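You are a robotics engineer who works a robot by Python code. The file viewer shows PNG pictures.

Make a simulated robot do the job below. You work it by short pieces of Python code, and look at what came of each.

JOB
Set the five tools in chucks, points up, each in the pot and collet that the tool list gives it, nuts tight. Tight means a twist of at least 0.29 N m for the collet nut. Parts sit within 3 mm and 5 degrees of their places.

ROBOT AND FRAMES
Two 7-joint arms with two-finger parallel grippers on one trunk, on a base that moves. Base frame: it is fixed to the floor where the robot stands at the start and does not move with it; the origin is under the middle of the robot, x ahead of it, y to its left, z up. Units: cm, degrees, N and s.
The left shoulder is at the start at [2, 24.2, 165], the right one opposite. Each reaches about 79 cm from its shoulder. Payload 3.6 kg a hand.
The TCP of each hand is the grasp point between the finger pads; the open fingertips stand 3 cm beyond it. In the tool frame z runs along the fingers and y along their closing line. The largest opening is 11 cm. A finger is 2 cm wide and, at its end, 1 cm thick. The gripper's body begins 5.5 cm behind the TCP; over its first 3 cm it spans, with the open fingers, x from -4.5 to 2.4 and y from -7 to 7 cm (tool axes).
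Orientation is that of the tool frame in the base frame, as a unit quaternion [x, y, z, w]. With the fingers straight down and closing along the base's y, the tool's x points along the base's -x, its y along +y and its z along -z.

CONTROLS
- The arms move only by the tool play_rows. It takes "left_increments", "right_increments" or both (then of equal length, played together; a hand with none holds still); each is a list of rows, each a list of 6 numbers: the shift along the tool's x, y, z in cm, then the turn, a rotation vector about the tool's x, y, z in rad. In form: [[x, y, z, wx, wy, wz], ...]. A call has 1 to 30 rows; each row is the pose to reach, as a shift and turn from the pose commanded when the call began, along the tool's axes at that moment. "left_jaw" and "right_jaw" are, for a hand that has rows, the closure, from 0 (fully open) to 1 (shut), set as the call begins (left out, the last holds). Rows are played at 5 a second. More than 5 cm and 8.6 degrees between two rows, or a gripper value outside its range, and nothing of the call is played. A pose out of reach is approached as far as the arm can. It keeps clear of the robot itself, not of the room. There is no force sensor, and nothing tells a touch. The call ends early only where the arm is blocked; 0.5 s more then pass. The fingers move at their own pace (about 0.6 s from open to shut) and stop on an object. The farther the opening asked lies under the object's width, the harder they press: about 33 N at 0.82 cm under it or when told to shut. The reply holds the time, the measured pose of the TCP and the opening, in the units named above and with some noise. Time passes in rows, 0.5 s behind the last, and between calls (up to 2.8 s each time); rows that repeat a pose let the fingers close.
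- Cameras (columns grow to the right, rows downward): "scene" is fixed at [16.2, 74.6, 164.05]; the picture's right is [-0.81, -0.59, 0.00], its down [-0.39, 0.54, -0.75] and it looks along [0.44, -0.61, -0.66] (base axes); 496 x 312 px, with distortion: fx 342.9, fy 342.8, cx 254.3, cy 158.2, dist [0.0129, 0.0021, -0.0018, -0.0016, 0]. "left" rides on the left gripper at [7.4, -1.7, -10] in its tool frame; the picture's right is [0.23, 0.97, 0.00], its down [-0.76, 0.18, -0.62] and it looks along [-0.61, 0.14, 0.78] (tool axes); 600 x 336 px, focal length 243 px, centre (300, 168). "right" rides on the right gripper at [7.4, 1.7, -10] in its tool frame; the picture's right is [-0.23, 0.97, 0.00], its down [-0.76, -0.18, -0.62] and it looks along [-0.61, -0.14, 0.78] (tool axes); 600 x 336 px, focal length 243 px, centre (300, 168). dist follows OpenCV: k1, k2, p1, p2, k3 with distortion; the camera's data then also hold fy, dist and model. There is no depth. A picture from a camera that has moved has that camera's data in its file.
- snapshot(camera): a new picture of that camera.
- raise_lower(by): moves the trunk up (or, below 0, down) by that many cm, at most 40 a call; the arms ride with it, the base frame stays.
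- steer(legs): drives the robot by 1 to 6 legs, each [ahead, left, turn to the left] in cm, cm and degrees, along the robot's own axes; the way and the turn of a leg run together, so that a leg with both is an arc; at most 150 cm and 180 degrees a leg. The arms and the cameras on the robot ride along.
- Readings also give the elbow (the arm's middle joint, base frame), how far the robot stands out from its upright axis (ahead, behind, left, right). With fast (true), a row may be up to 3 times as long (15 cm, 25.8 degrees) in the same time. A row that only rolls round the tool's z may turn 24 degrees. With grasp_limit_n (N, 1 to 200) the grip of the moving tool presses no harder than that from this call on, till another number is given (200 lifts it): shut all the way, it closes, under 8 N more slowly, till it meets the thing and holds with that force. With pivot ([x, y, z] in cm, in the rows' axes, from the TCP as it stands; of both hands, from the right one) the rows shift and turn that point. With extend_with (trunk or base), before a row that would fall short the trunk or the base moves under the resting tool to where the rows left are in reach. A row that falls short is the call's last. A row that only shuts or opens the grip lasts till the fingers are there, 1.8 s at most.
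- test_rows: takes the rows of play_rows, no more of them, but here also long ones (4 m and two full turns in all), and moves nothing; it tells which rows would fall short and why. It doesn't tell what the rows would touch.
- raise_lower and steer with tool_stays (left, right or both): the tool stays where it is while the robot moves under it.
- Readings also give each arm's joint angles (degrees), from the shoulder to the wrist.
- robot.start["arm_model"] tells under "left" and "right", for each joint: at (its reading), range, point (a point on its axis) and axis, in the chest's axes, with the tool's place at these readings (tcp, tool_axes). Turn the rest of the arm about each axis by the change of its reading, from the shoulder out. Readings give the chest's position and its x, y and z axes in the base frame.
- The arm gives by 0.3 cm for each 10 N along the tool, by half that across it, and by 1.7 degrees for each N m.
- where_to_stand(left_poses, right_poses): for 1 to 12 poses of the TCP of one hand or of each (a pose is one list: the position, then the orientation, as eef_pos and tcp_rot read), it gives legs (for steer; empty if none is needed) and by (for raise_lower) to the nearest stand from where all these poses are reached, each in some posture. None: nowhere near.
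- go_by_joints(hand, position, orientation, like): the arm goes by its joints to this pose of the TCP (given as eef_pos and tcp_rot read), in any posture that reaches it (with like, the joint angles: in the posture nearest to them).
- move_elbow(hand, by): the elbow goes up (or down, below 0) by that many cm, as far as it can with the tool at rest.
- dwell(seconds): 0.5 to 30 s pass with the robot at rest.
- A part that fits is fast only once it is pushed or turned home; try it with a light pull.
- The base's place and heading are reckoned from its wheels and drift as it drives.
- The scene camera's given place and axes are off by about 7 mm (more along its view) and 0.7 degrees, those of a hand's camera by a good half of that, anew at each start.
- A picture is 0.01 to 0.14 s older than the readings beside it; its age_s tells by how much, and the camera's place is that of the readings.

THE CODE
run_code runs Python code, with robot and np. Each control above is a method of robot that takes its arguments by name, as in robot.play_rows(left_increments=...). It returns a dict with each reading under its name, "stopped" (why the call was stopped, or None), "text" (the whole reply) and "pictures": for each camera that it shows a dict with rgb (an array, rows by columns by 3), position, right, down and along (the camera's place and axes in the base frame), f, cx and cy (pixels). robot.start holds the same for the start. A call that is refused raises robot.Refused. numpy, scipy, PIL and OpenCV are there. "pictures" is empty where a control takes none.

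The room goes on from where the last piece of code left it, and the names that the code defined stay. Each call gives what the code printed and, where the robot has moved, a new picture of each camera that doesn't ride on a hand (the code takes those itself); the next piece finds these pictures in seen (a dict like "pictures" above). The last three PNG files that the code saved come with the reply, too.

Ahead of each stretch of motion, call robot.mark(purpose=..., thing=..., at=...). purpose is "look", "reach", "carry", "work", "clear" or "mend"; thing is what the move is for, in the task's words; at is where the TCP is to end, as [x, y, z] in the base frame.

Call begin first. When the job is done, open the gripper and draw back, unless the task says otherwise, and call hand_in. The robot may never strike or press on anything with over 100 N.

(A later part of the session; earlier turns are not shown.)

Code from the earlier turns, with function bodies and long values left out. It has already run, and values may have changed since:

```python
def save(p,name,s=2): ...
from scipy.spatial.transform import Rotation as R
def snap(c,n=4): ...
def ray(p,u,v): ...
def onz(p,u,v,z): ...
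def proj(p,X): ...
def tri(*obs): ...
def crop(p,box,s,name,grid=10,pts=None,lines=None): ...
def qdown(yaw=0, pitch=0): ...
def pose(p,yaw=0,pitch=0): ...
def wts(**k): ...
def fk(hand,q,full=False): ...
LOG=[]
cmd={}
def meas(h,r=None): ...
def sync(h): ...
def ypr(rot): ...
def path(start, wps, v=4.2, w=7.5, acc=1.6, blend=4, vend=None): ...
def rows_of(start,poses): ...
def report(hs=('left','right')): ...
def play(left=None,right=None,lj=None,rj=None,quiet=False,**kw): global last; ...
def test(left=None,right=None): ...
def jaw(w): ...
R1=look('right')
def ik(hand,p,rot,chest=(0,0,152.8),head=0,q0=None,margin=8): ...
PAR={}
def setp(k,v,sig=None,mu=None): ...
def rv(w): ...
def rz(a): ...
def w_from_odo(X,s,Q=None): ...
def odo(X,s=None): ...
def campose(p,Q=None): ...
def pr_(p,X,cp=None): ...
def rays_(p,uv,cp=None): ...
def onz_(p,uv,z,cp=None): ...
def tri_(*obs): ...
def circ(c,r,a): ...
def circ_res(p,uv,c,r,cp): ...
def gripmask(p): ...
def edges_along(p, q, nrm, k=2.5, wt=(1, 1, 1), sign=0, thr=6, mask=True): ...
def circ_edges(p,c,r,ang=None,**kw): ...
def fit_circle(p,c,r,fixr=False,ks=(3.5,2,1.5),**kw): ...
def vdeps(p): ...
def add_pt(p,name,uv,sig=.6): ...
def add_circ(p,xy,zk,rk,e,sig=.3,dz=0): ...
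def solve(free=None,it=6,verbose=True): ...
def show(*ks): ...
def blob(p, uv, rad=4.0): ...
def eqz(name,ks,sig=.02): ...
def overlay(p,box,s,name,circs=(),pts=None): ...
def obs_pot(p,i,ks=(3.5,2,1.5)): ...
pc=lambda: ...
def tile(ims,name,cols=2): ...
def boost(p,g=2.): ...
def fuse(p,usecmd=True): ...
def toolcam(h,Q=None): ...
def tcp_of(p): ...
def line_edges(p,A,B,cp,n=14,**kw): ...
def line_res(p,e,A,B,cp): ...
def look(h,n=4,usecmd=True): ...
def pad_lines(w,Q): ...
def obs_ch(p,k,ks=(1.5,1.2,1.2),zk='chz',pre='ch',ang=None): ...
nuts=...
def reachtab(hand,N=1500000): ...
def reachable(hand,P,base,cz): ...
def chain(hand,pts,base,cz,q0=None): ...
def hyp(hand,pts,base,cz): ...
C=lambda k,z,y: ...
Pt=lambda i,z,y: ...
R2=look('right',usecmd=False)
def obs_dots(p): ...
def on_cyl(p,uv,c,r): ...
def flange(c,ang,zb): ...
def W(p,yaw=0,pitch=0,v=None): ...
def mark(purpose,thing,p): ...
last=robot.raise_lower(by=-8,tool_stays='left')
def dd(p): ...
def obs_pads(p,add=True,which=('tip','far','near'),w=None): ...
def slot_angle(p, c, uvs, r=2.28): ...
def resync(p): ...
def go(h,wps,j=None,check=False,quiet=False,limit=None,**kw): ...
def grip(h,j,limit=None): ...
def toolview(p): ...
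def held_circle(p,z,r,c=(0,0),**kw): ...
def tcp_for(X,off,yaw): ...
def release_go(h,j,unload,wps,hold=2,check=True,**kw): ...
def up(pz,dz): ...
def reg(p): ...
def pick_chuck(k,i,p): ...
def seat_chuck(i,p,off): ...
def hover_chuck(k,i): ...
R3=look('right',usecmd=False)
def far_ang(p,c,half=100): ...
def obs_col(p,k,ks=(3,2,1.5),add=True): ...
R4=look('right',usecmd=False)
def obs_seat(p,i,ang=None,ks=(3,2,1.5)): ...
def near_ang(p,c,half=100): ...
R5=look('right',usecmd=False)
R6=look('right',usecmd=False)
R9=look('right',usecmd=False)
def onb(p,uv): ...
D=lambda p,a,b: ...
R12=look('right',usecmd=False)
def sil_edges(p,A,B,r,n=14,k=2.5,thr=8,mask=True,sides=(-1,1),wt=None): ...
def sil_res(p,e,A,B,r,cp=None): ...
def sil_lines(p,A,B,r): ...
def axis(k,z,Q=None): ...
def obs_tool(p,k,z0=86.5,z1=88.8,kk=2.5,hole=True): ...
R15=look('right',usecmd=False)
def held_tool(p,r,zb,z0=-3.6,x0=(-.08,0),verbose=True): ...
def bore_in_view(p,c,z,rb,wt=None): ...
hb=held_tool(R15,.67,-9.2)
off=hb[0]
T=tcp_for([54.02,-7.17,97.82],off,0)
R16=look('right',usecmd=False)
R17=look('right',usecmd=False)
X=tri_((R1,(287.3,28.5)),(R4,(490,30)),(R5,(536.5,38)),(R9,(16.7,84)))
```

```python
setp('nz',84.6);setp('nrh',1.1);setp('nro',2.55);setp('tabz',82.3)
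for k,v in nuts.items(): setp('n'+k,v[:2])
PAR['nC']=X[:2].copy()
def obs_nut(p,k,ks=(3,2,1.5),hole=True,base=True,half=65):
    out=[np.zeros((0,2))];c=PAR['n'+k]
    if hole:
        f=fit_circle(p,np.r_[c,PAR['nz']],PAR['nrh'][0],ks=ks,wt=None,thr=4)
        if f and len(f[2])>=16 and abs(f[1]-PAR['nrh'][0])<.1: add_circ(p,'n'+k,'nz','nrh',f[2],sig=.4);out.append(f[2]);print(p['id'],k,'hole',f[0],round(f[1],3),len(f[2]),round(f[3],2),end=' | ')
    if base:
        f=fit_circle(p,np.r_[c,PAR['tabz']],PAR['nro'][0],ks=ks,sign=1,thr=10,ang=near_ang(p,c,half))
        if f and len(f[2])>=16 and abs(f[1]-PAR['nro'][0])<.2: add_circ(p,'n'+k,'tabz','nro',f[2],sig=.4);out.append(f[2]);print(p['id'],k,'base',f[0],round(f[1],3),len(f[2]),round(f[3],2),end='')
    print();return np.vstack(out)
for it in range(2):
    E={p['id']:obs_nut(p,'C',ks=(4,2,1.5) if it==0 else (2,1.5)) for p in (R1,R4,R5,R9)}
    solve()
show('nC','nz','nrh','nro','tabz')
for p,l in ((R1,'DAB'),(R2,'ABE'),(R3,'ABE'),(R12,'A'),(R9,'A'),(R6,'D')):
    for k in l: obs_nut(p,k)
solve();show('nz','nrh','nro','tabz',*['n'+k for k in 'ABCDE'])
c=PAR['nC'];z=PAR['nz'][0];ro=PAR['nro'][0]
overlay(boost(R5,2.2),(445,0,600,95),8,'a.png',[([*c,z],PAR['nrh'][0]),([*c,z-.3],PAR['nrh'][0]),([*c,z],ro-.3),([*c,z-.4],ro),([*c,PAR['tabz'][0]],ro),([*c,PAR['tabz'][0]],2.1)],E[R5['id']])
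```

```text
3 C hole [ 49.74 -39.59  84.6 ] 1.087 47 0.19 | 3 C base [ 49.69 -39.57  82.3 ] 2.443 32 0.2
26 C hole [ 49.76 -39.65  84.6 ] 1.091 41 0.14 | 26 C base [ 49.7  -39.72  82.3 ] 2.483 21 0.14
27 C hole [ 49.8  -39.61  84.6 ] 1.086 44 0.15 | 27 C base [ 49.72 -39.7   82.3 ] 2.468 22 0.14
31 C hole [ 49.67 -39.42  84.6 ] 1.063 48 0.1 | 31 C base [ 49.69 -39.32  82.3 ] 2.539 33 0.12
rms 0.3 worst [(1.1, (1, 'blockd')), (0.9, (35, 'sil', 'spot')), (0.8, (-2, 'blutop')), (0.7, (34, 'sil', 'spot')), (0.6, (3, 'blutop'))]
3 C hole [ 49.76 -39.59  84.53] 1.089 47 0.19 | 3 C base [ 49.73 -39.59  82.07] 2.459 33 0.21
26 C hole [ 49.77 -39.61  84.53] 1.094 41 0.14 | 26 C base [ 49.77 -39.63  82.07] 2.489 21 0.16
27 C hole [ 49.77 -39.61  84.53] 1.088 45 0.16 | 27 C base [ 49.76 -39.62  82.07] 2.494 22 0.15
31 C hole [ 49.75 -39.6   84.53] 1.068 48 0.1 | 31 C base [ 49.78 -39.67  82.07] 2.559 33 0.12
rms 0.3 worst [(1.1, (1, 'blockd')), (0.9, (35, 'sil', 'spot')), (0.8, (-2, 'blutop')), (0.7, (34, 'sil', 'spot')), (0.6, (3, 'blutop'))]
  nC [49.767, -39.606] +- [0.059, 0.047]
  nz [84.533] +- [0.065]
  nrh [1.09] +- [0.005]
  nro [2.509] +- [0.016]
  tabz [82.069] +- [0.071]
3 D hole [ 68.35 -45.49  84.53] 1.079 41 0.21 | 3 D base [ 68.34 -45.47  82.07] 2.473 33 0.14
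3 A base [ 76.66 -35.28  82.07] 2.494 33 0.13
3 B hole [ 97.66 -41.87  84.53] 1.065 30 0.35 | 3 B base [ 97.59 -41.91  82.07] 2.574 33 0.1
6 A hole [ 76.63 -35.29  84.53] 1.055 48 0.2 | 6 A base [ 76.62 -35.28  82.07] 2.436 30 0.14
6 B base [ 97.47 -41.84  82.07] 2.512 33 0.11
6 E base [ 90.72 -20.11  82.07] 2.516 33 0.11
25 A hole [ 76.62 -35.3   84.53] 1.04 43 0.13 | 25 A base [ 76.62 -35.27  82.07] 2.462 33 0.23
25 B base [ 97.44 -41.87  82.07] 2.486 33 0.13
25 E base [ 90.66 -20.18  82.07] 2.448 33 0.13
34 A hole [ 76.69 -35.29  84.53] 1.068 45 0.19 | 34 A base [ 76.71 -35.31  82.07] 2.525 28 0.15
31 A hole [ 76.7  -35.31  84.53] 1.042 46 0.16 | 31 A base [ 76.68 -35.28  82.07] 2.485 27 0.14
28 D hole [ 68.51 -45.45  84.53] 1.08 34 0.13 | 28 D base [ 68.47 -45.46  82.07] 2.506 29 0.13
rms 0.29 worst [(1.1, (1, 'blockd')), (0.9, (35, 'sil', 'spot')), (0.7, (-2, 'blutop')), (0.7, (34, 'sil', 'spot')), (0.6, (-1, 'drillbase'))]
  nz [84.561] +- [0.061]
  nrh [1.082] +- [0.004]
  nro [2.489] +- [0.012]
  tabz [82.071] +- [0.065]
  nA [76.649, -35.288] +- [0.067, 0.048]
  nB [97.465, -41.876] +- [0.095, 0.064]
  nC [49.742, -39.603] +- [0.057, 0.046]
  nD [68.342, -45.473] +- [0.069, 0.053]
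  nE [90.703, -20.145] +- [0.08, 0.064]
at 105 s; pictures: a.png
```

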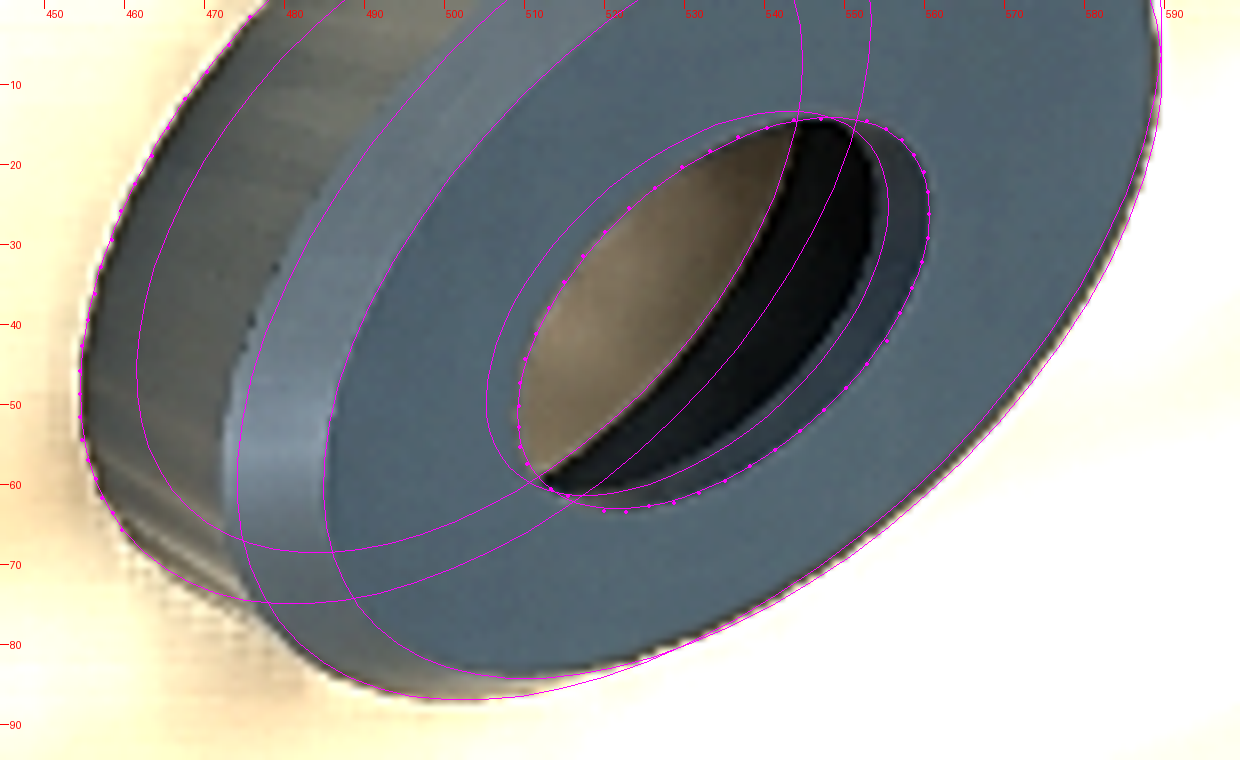

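```python
c=PAR['nC'];mark('reach','collet nut for pot 5',W([*c,85.3])[0])
u=up(cmd['right'],.62)
def release_go(h,j,unload,wps,hold=2,check=True,limit=None,**kw):
    pp=[unload]*hold+path(unload,wps,**kw)
    if check:
        x=pp if len(pp)<=30 else [pp[i] for i in np.linspace(0,len(pp)-1,30).round().astype(int)]
        t=robot.test_rows(**{h+'_increments':rows_of(cmd[h],x)})['text']
        if 'every row' not in t: raise RuntimeError(t)
    a={h:pp,h[0]+'j':j}
    if limit: a['grasp_limit_n']=limit
    r=play(**a)
    if r['stopped']: raise RuntimeError('stopped')
release_go('right',jaw(6.6),u,[up(u,7),W([c[0]+1,c[1]+8,101],100),W([*c,94],125),W([*c,89.5],125,v=2)],blend=[2,5,2.2],limit=200)
R18=look('right',usecmd=False);dd(R18);save(R18,'a.png')
e=obs_nut(R18,'C');solve();show('nC','v%d'%R18['id'],'cam_right')
c=PAR['nC'];z=PAR['nz'][0];ro=PAR['nro'][0]
overlay(boost(R18,1.5),(230,50,360,170),8,'b.png',[([*c,z],PAR['nrh'][0]),([*c,z],ro-.3),([*c,PAR['tabz'][0]],ro)],e)
```

```text
t 110.8 rows 25
right pos [ 49.58 -39.55  89.26] ypr [124.97   0.05  -0.1 ] err [-0.04  0.11 -0.24] rerr [ 0.1  -0.05 -0.06] w 6.59 q [ 10  56 -56  95  63 -67 -68] elbow [ 30 -52 125]
40 right cam [-0.14  0.07 -0.19] [ 0.06  0.04 -0.14] read [-0.04  0.11 -0.24] [ 0.1  -0.05 -0.06]
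40 C hole [ 49.69 -39.59  84.56] 1.09 45 0.15 | 40 C base [ 49.68 -39.58  82.07] 2.52 33 0.15
rms 0.29 worst [(1.1, (1, 'blockd')), (0.9, (35, 'sil', 'spot')), (0.7, (-2, 'blutop')), (0.7, (34, 'sil', 'spot')), (0.6, (-1, 'drillbase'))]
  nC [49.739, -39.606] +- [0.055, 0.045]
  v40 [0.003, -0.002, 0.0, 0.037, 0.017, -0.048] +- [0.059, 0.059, 0.06, 0.032, 0.037, 0.048]
  cam_right [-0.166, 0.255, -0.205, 0.38, 0.005, 0.628] +- [0.052, 0.04, 0.031, 0.011, 0.032, 0.041]
at 111 s; pictures: scene, a.png, b.png
```

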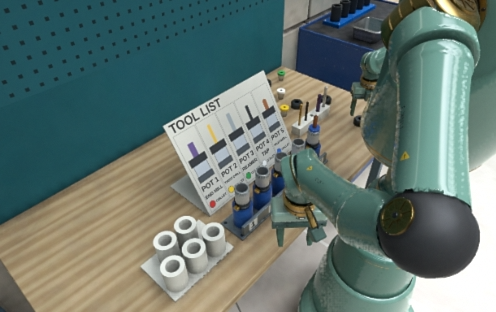

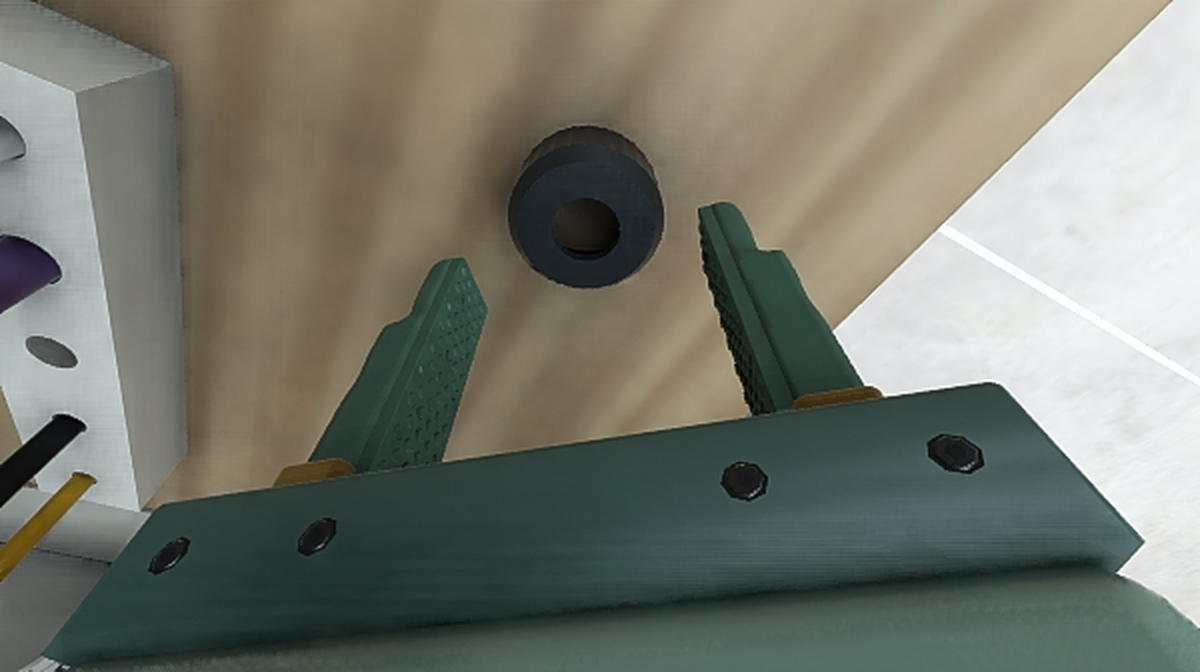

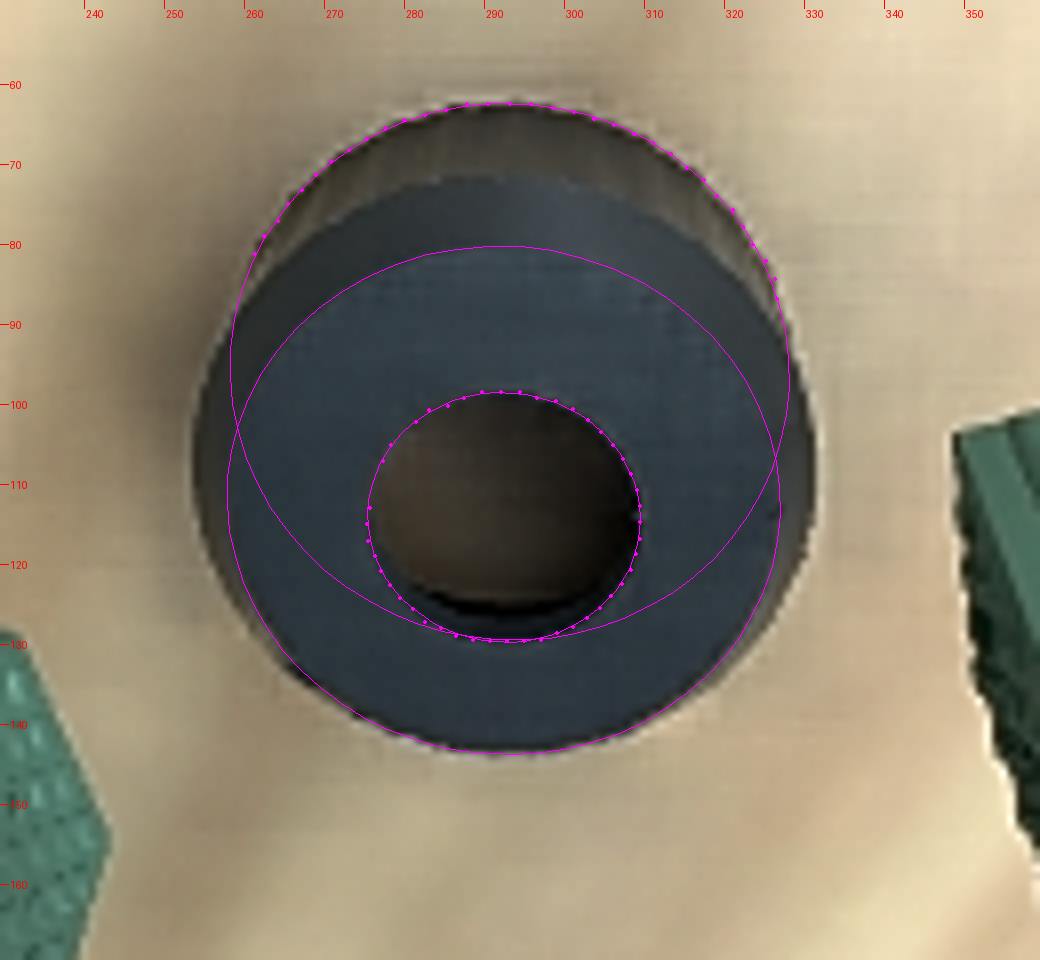

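```python
resync(R18)
go('right',[W([*c,85.35],125,v=1.4)])
grip('right',jaw(4.1),limit=7.5)
R19=look('right',usecmd=False);dd(R19)
def held_nut(p,z,c=(0,0)):
    f=held_circle(p,z,1.082,c=c,wt=None,ks=(4,2,1.5),mask=False,thr=4);print('held nut',f[0],round(f[1],3),len(f[2]),round(f[3],2));return f
hn=held_nut(R19,-.8);hn=held_nut(R19,-.6)
crop(boost(R19,1.5),(220,70,370,210),7,'b.png',pts=hn[2])
```

```text
t 112.1 rows 4
right pos [ 49.74 -39.51  85.2 ] ypr [124.97   0.05  -0.1 ] err [ 0.12  0.15 -0.15] rerr [ 0.1  -0.05 -0.06] w 6.59 q [  9  50 -55  85  60 -63 -74] elbow [ 30 -50 123]
t 113.4 rows 1
right pos [ 49.76 -39.51  85.17] ypr [124.97   0.05  -0.1 ] err [ 0.14  0.15 -0.18] rerr [ 0.1  -0.05 -0.06] w 5.05 q [  9  50 -55  85  60 -63 -74] elbow [ 31 -50 123]
41 right cam [-0.18 -0.04  0.1 ] [ 0.08  0.08 -0.14] read [ 0.14  0.15 -0.18] [ 0.1  -0.05 -0.06]
held nut [ 0.08 -0.01 -0.8 ] 1.094 42 0.12
held nut [-0.06  0.03 -0.6 ] 1.073 42 0.13
at 113 s; pictures: scene, b.png
```

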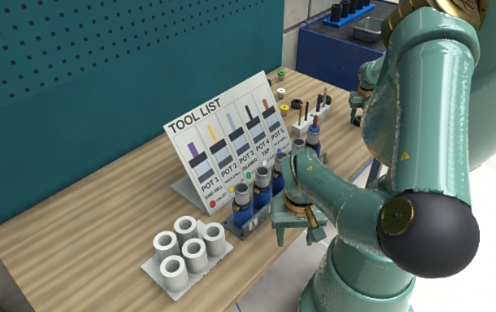

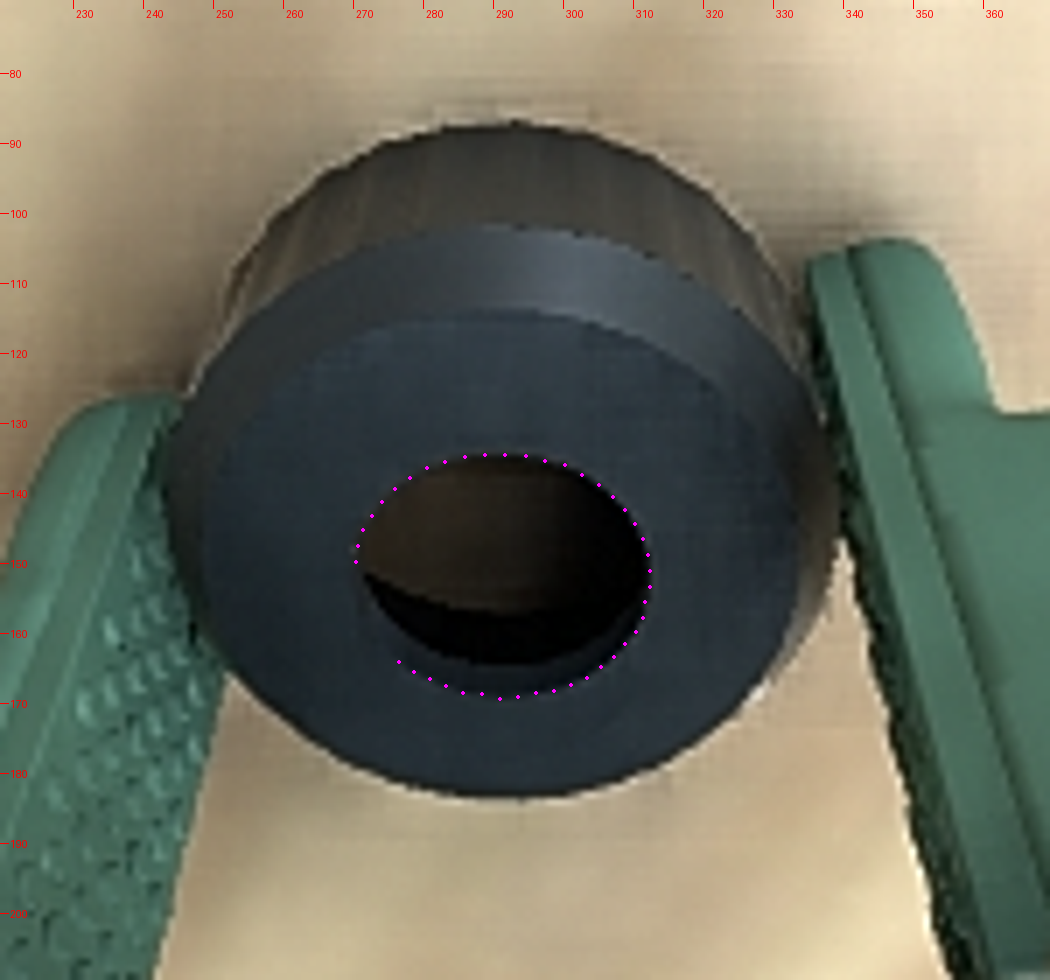

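```python
s=PAR['s_5'];mark('carry','collet nut for pot 5',W([*s,99.5])[0])
go('right',[W([*c,92],130,v=2.5),W([s[0]-1,s[1]-12,107.5],215),W([*s,107.5],255),W([*s,104.2],255,v=1.3)],blend=[3,4,1.2],check=True,limit=33)
R20=look('right',usecmd=False);dd(R20);save(R20,'a.png')
hn=held_nut(R20,-.73)
overlay(boost(R20,1.5),(220,30,370,200),7,'b.png',[([*PAR['s_5'],96.83],1.99),([*PAR['s_5'],97.72],1.778),([*PAR['pot5'],90.2],2.85)],hn[2])
print(last['text'])
```

```text
t 118.6 rows 24
right pos [ 53.92  -7.23 104.29] ypr [-104.86   -0.18    0.14] err [0.03 0.02 0.09] rerr [ 0.14 -0.18  0.1 ] w 5.0 q [  40   18  -75  106   84 -121 -136] elbow [ 46 -35 122]
42 right cam [-0.15 -0.09  0.2 ] [ 0.01 -0.17  0.07] read [0.03 0.02 0.09] [ 0.14 -0.18  0.1 ]
held nut [ 0.02  0.01 -0.73] 1.091 41 0.17
t: 118.6
left_eef_pos: [35.79, 34.09, 100.94]
left_tcp_rot: [0.426, 0.905, 0.0, 0.002]
left_width: 5.37
left_joint angles: [-57.7, 61.0, 6.5, 131.7, 58.9, -76.3, 7.7]
left_elbow: [14.49, 47.61, 134.04]
right_eef_pos: [53.92, -7.23, 104.29]
right_tcp_rot: [0.793, 0.61, 0.002, 0.0]
right_width: 5.0
right_joint angles: [40.5, 17.9, -75.0, 105.8, 84.5, -121.0, -135.9]
right_elbow: [46.02, -35.04, 121.66]
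right joints allow a turn about the tool's z of: [320.0, -30.0]
trunk travel left (down, up): [-55.9, 20.4]
robot x, y, heading: [23.11, -3.85, -0.2]
stands out: [36.7, 30.5, 59.5, 37.1]
chest position: [23.64, -3.79, 144.57]
chest axes: [[0.9999, -0.0004, -0.0133], [0.0004, 1.0, -0.0001], [0.0133, 0.0001, 0.9999]]
at 119 s; pictures: scene, a.png, b.png
```

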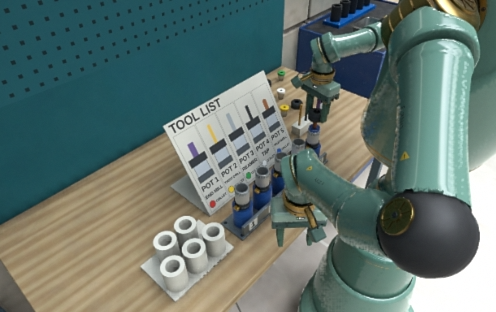

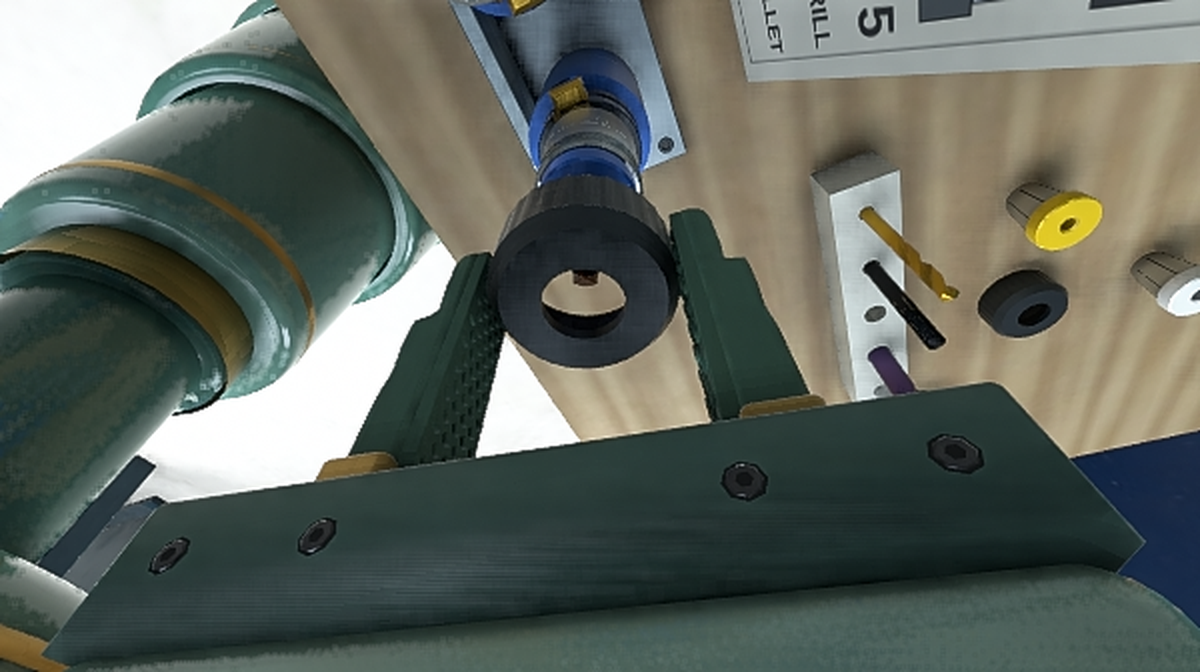

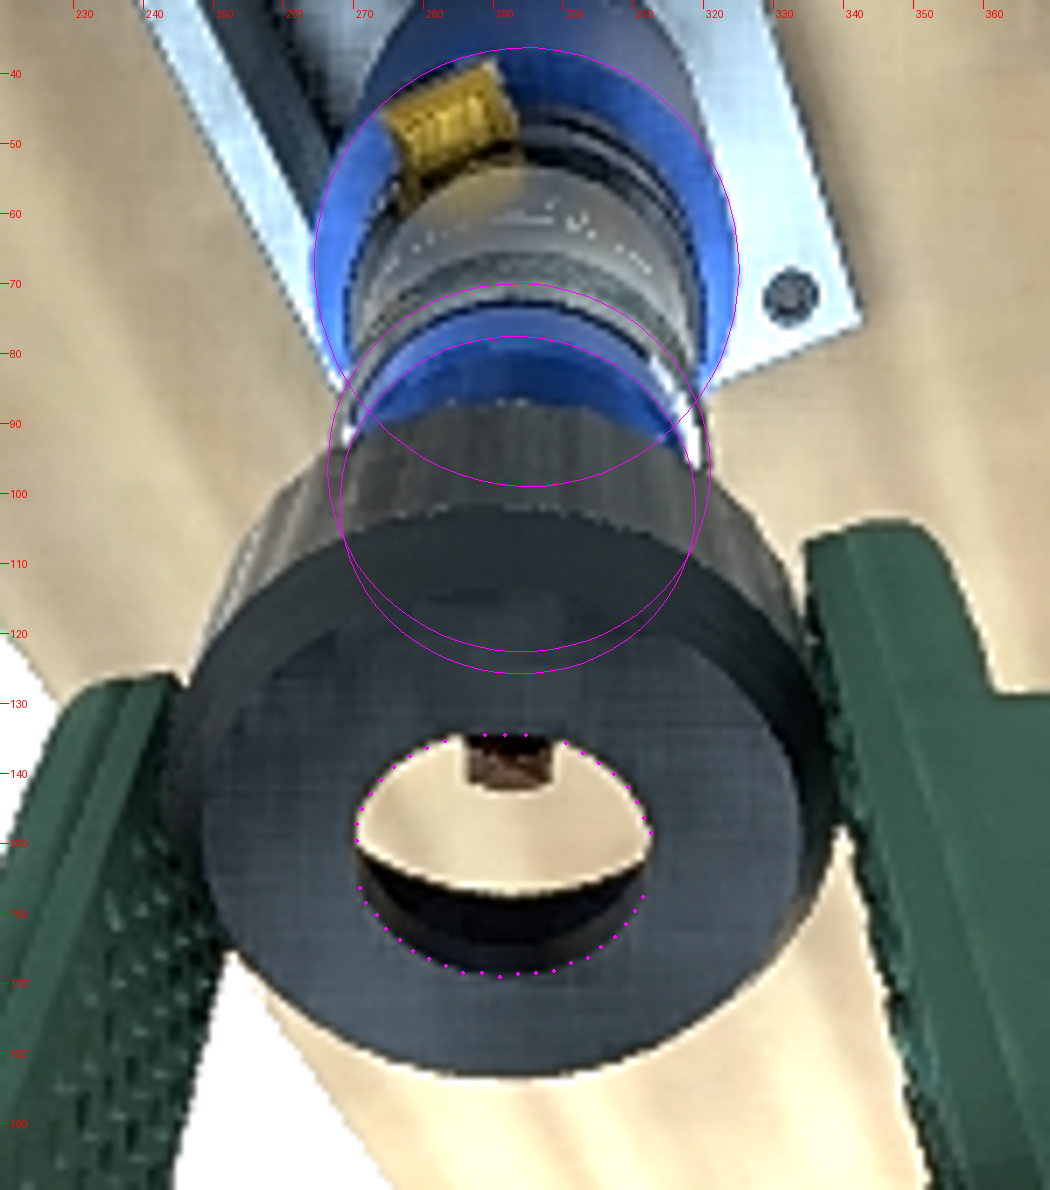

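```python
setp('cb5',PAR['s_5'])
def obs_pot_outer(p,i,ang):
    f=fit_circle(p,np.r_[PAR['pot%d'%i],PAR['potz']],PAR['potro'][0],wt=None,ang=ang,ks=(2.5,1.5),thr=8)
    if f and len(f[2])>=12: add_circ(p,'pot%d'%i,'potz','potro',f[2]);print('pot',i,f[0],round(f[1],3),len(f[2]),round(f[3],2))
PAR['potro'][0]=2.87
obs_col(R20,'yellow');obs_nut(R20,'A');obs_tool(R20,'drill',kk=1.6);obs_tool(R20,'tap',kk=1.6);add_pt(R20,'screwC',(332.5,72),.5)
a0=near_ang(R20,PAR['pot5'],0)[0]
obs_pot_outer(R20,5,np.r_[a0+45:a0+110:3,a0-110:a0-45:3])
solve();show('v%d'%R20['id'],'pot5','s_5','potro')
resync(R20);off=np.array([hn[0][0],hn[0][1],0]);yaw=268
T=tcp_for([*PAR['s_5'],100.05],off,yaw)
go('right',[W(T+[0,0,.9],yaw,v=1.3),W(T+[0,0,-.5],yaw,v=.4)],blend=.3)
R21=look('right',usecmd=False);dd(R21)
hn=held_nut(R21,-.73)
overlay(boost(R21,1.5),(220,30,370,200),7,'b.png',[([*PAR['pot5'],90.2],2.87)],hn[2])
```

```text
42 yellow [ 77.19 -26.44  86.19] 1.731 39 0.1
42 A hole [ 76.53 -35.18  84.57] 1.054 48 0.16 | 42 A base [ 76.53 -35.18  82.08] 2.439 33 0.12
pot 5 [53.99 -7.21 90.23] 2.878 38 0.26
rms 0.3 worst [(1.1, (1, 'blockd')), (0.9, (35, 'sil', 'spot')), (0.7, (-2, 'blutop')), (0.7, (34, 'sil', 'spot')), (0.6, (3, 'blutop'))]
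  v42 [-0.014, -0.026, 0.003, 0.029, 0.026, 0.059] +- [0.054, 0.055, 0.048, 0.031, 0.035, 0.043]
  pot5 [54.026, -7.199] +- [0.044, 0.042]
  s_5 [54.033, -7.194] +- [0.045, 0.043]
  potro [2.881] +- [0.012]
t 120.9 rows 10
right pos [53.87 -7.28 99.62] ypr [-91.94  -0.     0.  ] err [-0.01 -0.06  0.07] rerr [-0.   -0.    0.02] w 5.0 q [  36   17  -76   98   75 -112 -158] elbow [ 44 -34 120]
43 right cam [-0.09  0.04  0.08] [ 0.02 -0.02 -0.01] read [-0.01 -0.06  0.07] [-0.   -0.    0.02]
held nut [ 0.03  0.01 -0.73] 1.087 34 0.15
at 121 s; pictures: scene, b.png
```

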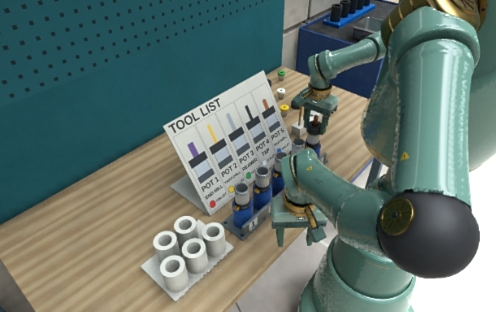

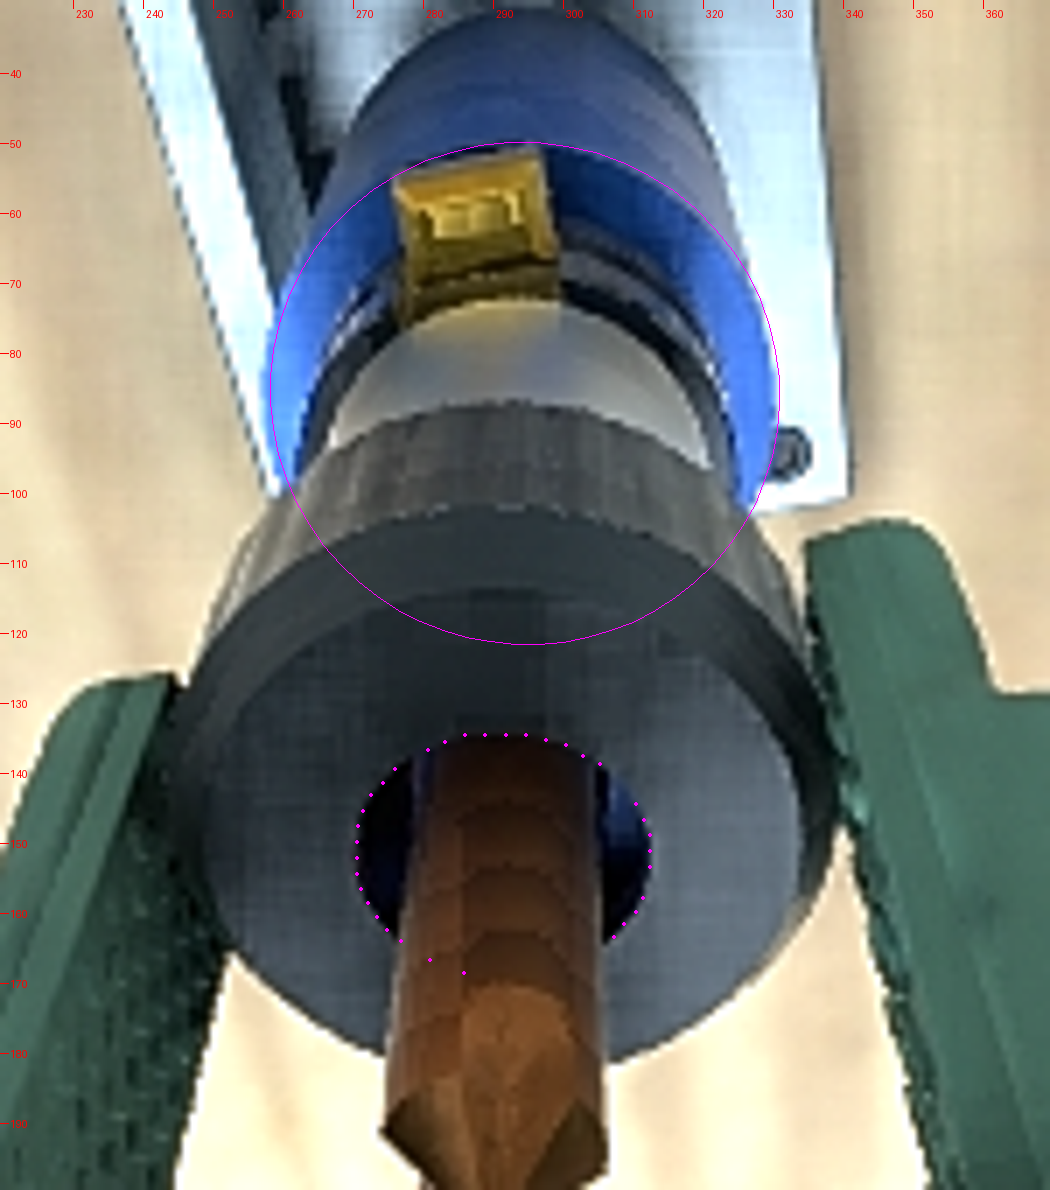

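```python
go('right',[W(T+[0,0,-.9],yaw,v=.4)])
R22=look('right',usecmd=False);dd(R22)
hn=held_nut(R22,-.73)
tile([crop(boost(p,1.5),(240,30,350,200),6,None) for p in (R21,R22)],'a.png')
```

```text
t 121.6 rows 2
right pos [53.86 -7.27 99.62] ypr [-91.94  -0.     0.  ] err [-0.02 -0.05  0.47] rerr [-0.   -0.    0.02] w 5.0 q [  36   17  -76   98   75 -112 -158] elbow [ 44 -34 120]
44 right cam [-0.1   0.05  0.47] [-0.01 -0.07  0.  ] read [-0.02 -0.05  0.47] [-0.   -0.    0.02]
held nut [ 0.03  0.01 -0.73] 1.085 38 0.16
at 122 s; pictures: scene, a.png
```

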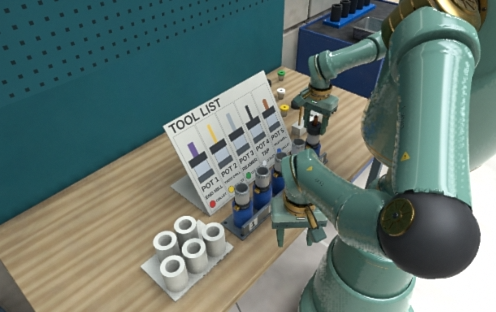

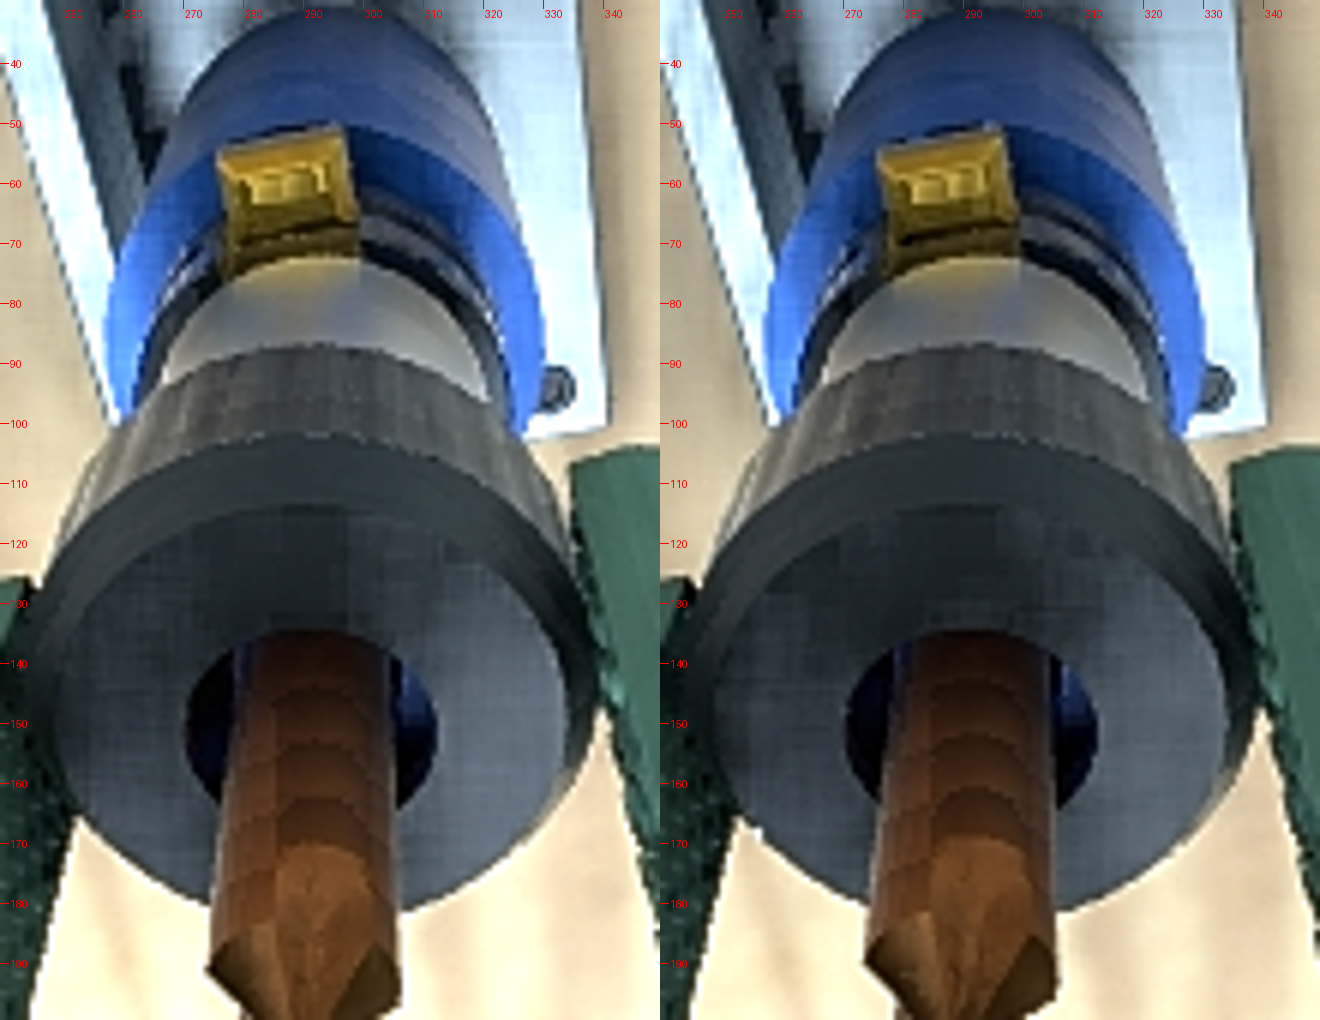

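```python
def roll_rows(h,deg,vmax=22,dz=0,vend=None):
    # clockwise (seen from above) for deg>0, about the tool's own z
    n=2
    while True:
        w=np.minimum(1,np.minimum((np.arange(n)+.7)/2.,(n-np.arange(n)-.3)/2.));w=w/w.sum()*abs(deg)
        if w.max()<=vmax: break
        n+=1
    a=np.cumsum(w)*np.sign(deg);P,Rm=cmd[h]
    return [(P+[0,0,dz*x/deg],Rm*R.from_euler('z',x,degrees=True)) for x in a]
def lag(p=None):
    r=[np.degrees((meas('right')[1].inv()*cmd['right'][1]).as_rotvec())[2]]
    if p is not None: r.append(np.degrees((p['camtcp'][1].inv()*cmd['right'][1]).as_rotvec())[2])
    return round(float(np.mean(r)),2)
mark('work','collet nut on pot 5',cmd['right'][0])
pp=roll_rows('right',160);test(right=pp)
play(right=pp,grasp_limit_n=20)
R23=look('right',usecmd=False);dd(R23);print('lag',lag(R23))
hn=held_nut(R23,-.73)
save(R23,'a.png');crop(boost(R23,1.5),(220,30,370,200),6,'b.png',pts=hn[2])
```

```text
every row is in reach
t 123.8 rows 9
right pos [53.89 -7.15 99.4 ] ypr [108.23   0.32  -0.05] err [0.01 0.07 0.25] rerr [0.32 0.05 0.2 ] w 5.01 q [  16    7  -50   98   63 -128  -10] elbow [ 36 -29 115]
45 right cam [-0.09  0.03  0.55] [0.3  0.05 0.22] read [0.01 0.07 0.25] [0.32 0.05 0.2 ]
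lag 0.21
held nut [ 0.04  0.01 -0.73] 1.08 32 0.27
at 124 s; pictures: scene, a.png, b.png
```

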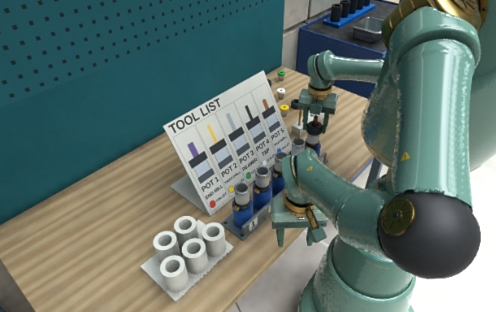

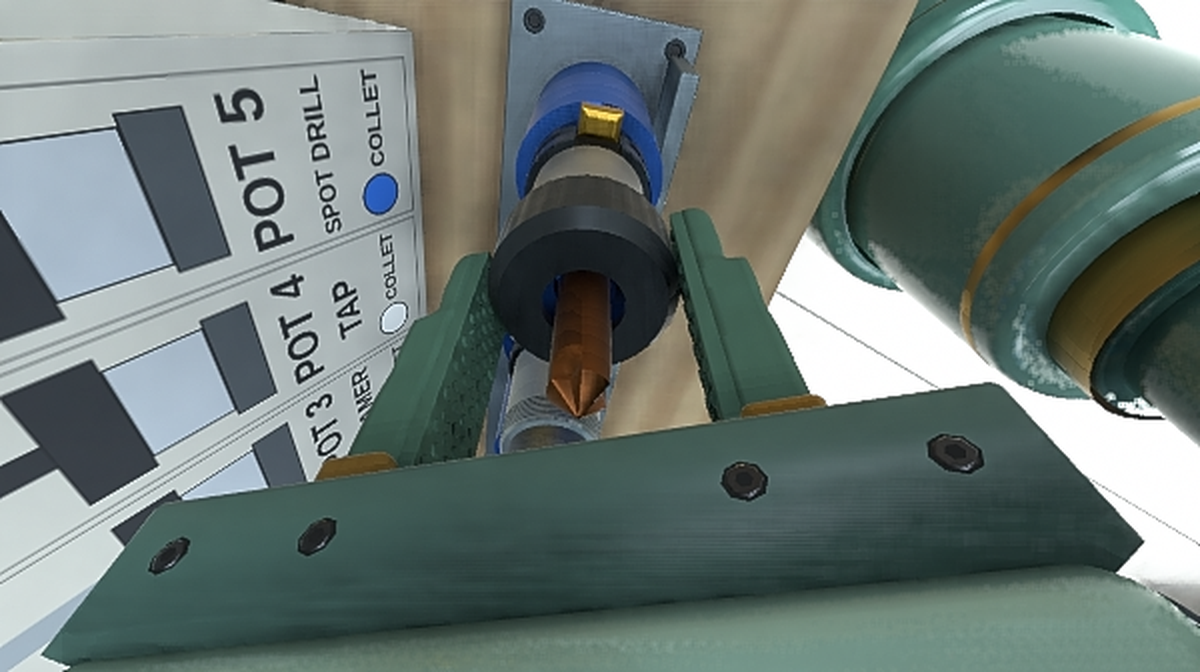

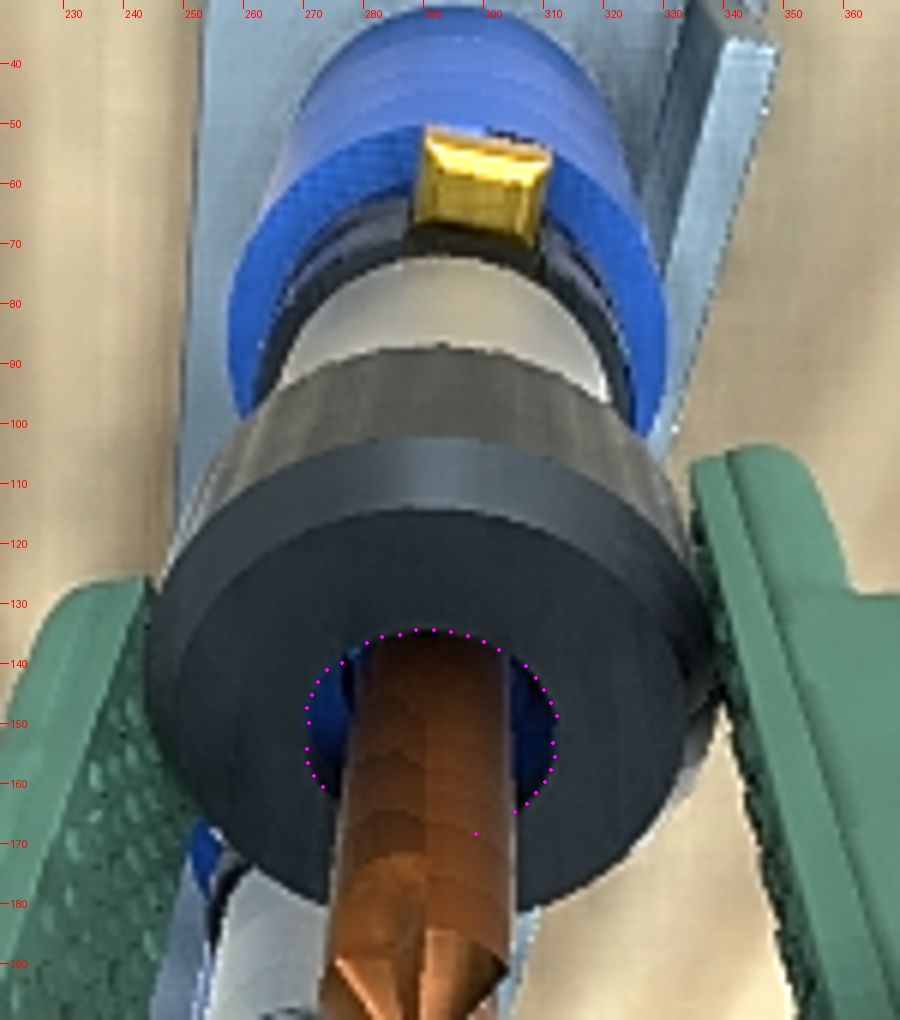

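```python
L=[l for l in LOG if l['t']>77]
ch_=np.array([l['chest position'] for l in L]);lf=np.array([l['left_eef_pos'] for l in L])
print(ch_.mean(0),ch_.std(0),lf.std(0),(lf-ch_).std(0))
for l in L[-14:]:
    P,O=fk('right',l['right_joint angles']);A=np.array(l['chest axes']).T
    print(l['t'],l['right_eef_pos'],l['chest position'],l['left_eef_pos'],'fk',(A@P).round(2),(np.array(l['right_eef_pos'])-l['chest position']).round(2))
tile([crop(boost(p,1.5),(260,125,320,220),10,None) for p in (R22,R23)],'a.png')
```

```text
[ 23.66  -3.92 144.56] [0.06 0.08 0.04] [0.03 0.04 0.01] [0.04 0.11 0.05]
93.3 [54.04, -7.29, 100.0] [23.7, -3.96, 144.56] [35.81, 34.18, 100.92] fk [ 30.33  -3.49 -44.54] [ 30.34  -3.33 -44.56]
96.3 [65.69, -28.72, 96.93] [23.71, -3.98, 144.55] [35.81, 34.16, 100.92] fk [ 41.95 -24.81 -47.64] [ 41.98 -24.74 -47.62]
98.2 [65.76, -28.59, 91.84] [23.7, -3.98, 144.55] [35.8, 34.16, 100.92] fk [ 42.12 -24.6  -52.58] [ 42.06 -24.61 -52.71]
99.2 [65.78, -28.58, 91.83] [23.72, -3.98, 144.54] [35.82, 34.16, 100.93] fk [ 42.1  -24.65 -52.62] [ 42.06 -24.6  -52.71]
102.4 [53.89, -7.03, 108.32] [23.71, -3.96, 144.55] [35.81, 34.17, 100.92] fk [ 30.14  -3.18 -36.17] [ 30.18  -3.07 -36.23]
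103.6 [54.05, -7.36, 106.52] [23.7, -3.98, 144.54] [35.81, 34.16, 100.92] fk [ 30.32  -3.36 -38.05] [ 30.35  -3.38 -38.02]
105.3 [53.95, -7.19, 101.67] [23.55, -3.94, 144.7] [35.75, 34.06, 100.93] fk [ 30.42  -3.32 -42.94] [ 30.4   -3.25 -43.03]
110.8 [49.58, -39.55, 89.26] [23.62, -3.81, 144.52] [35.78, 34.07, 100.95] fk [ 25.84 -35.57 -55.25] [ 25.96 -35.74 -55.26]
112.1 [49.74, -39.51, 85.2] [23.63, -3.8, 144.52] [35.78, 34.08, 100.94] fk [ 25.98 -35.63 -59.12] [ 26.11 -35.71 -59.32]
113.4 [49.76, -39.51, 85.17] [23.64, -3.82, 144.52] [35.79, 34.07, 100.95] fk [ 25.95 -35.72 -59.16] [ 26.12 -35.69 -59.35]
118.6 [53.92, -7.23, 104.29] [23.64, -3.79, 144.57] [35.79, 34.09, 100.94] fk [ 30.18  -3.32 -40.11] [ 30.28  -3.44 -40.28]
120.9 [53.87, -7.28, 99.62] [23.56, -3.81, 144.54] [35.78, 34.11, 100.93] fk [ 30.18  -3.33 -44.98] [ 30.31  -3.47 -44.92]
121.6 [53.86, -7.27, 99.62] [23.52, -3.74, 144.62] [35.71, 34.12, 100.88] fk [ 30.16  -3.35 -45.03] [ 30.34  -3.53 -45.  ]
123.8 [53.89, -7.15, 99.4] [23.59, -3.89, 144.61] [35.68, 34.08, 100.91] fk [ 30.3   -3.32 -45.09] [ 30.3   -3.26 -45.21]
at 124 s; pictures: a.png
```

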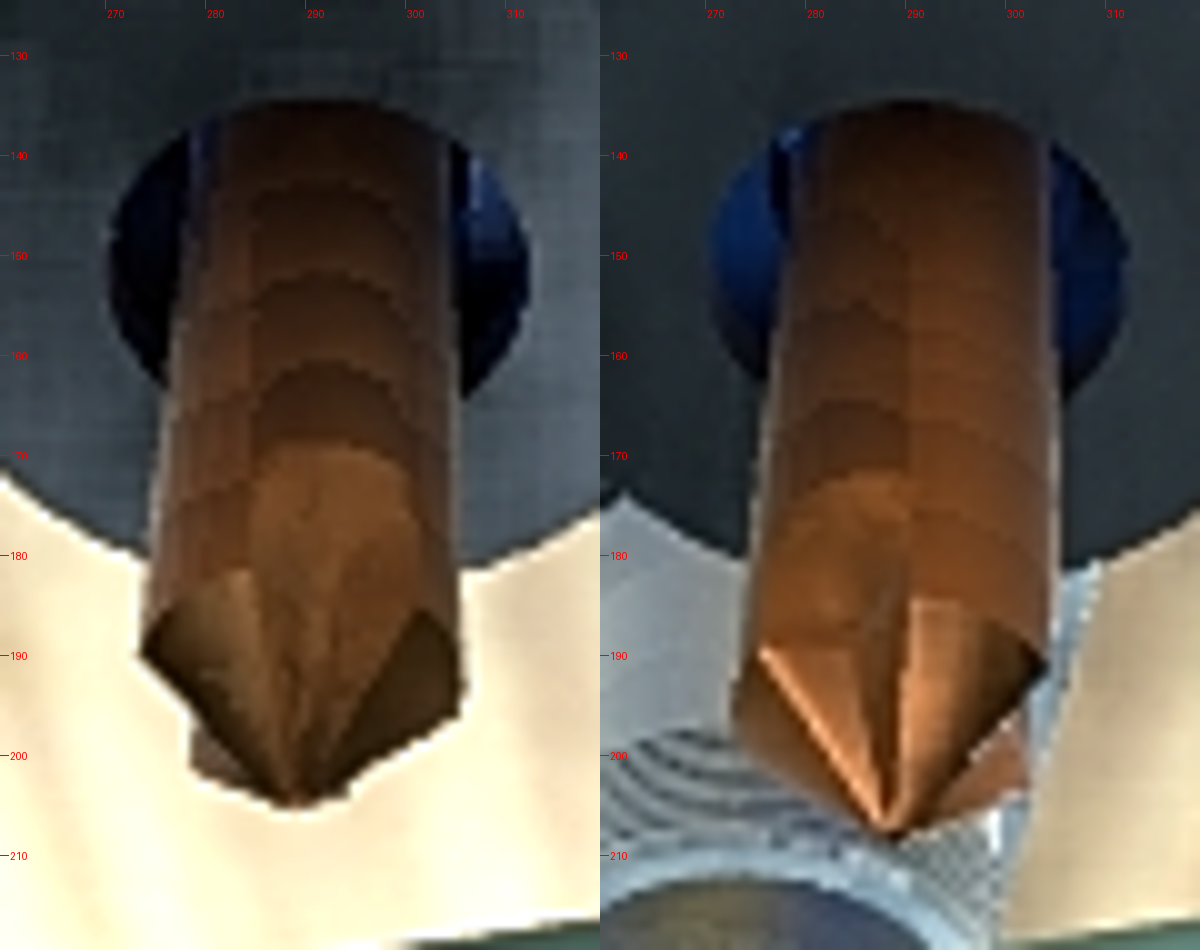

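```python
print([l for l in last['text'].split('\n') if 'allow' in l])
pp=roll_rows('right',170);test(right=pp)
play(right=pp)
R24=look('right',usecmd=False);dd(R24);print('lag',lag(R24))
hn=held_nut(R24,-.73)
tile([crop(boost(p,1.5),(250,60,330,220),7,None) for p in (R23,R24)],'a.png')
print([l for l in last['text'].split('\n') if 'allow' in l])
```

```text
["right joints allow a turn about the tool's z of: [60.0, -170.0]"]
every row is in reach
t 126.2 rows 10
right pos [53.74 -7.15 99.35] ypr [-61.59  -0.16   0.04] err [-0.14  0.07  0.2 ] rerr [0.16 0.04 0.37] w 5.01 q [   6   -3  -37   98   50 -132  147] elbow [ 31 -25 114]
46 right cam [-0.1  -0.1   0.29] [0.25 0.09 0.39] read [-0.14  0.07  0.2 ] [0.16 0.04 0.37]
lag 0.38
held nut [ 0.04  0.01 -0.73] 1.092 34 0.17
["right joints allow a turn about the tool's z of: [0.0, -350.0]"]
at 126 s; pictures: scene, a.png
```

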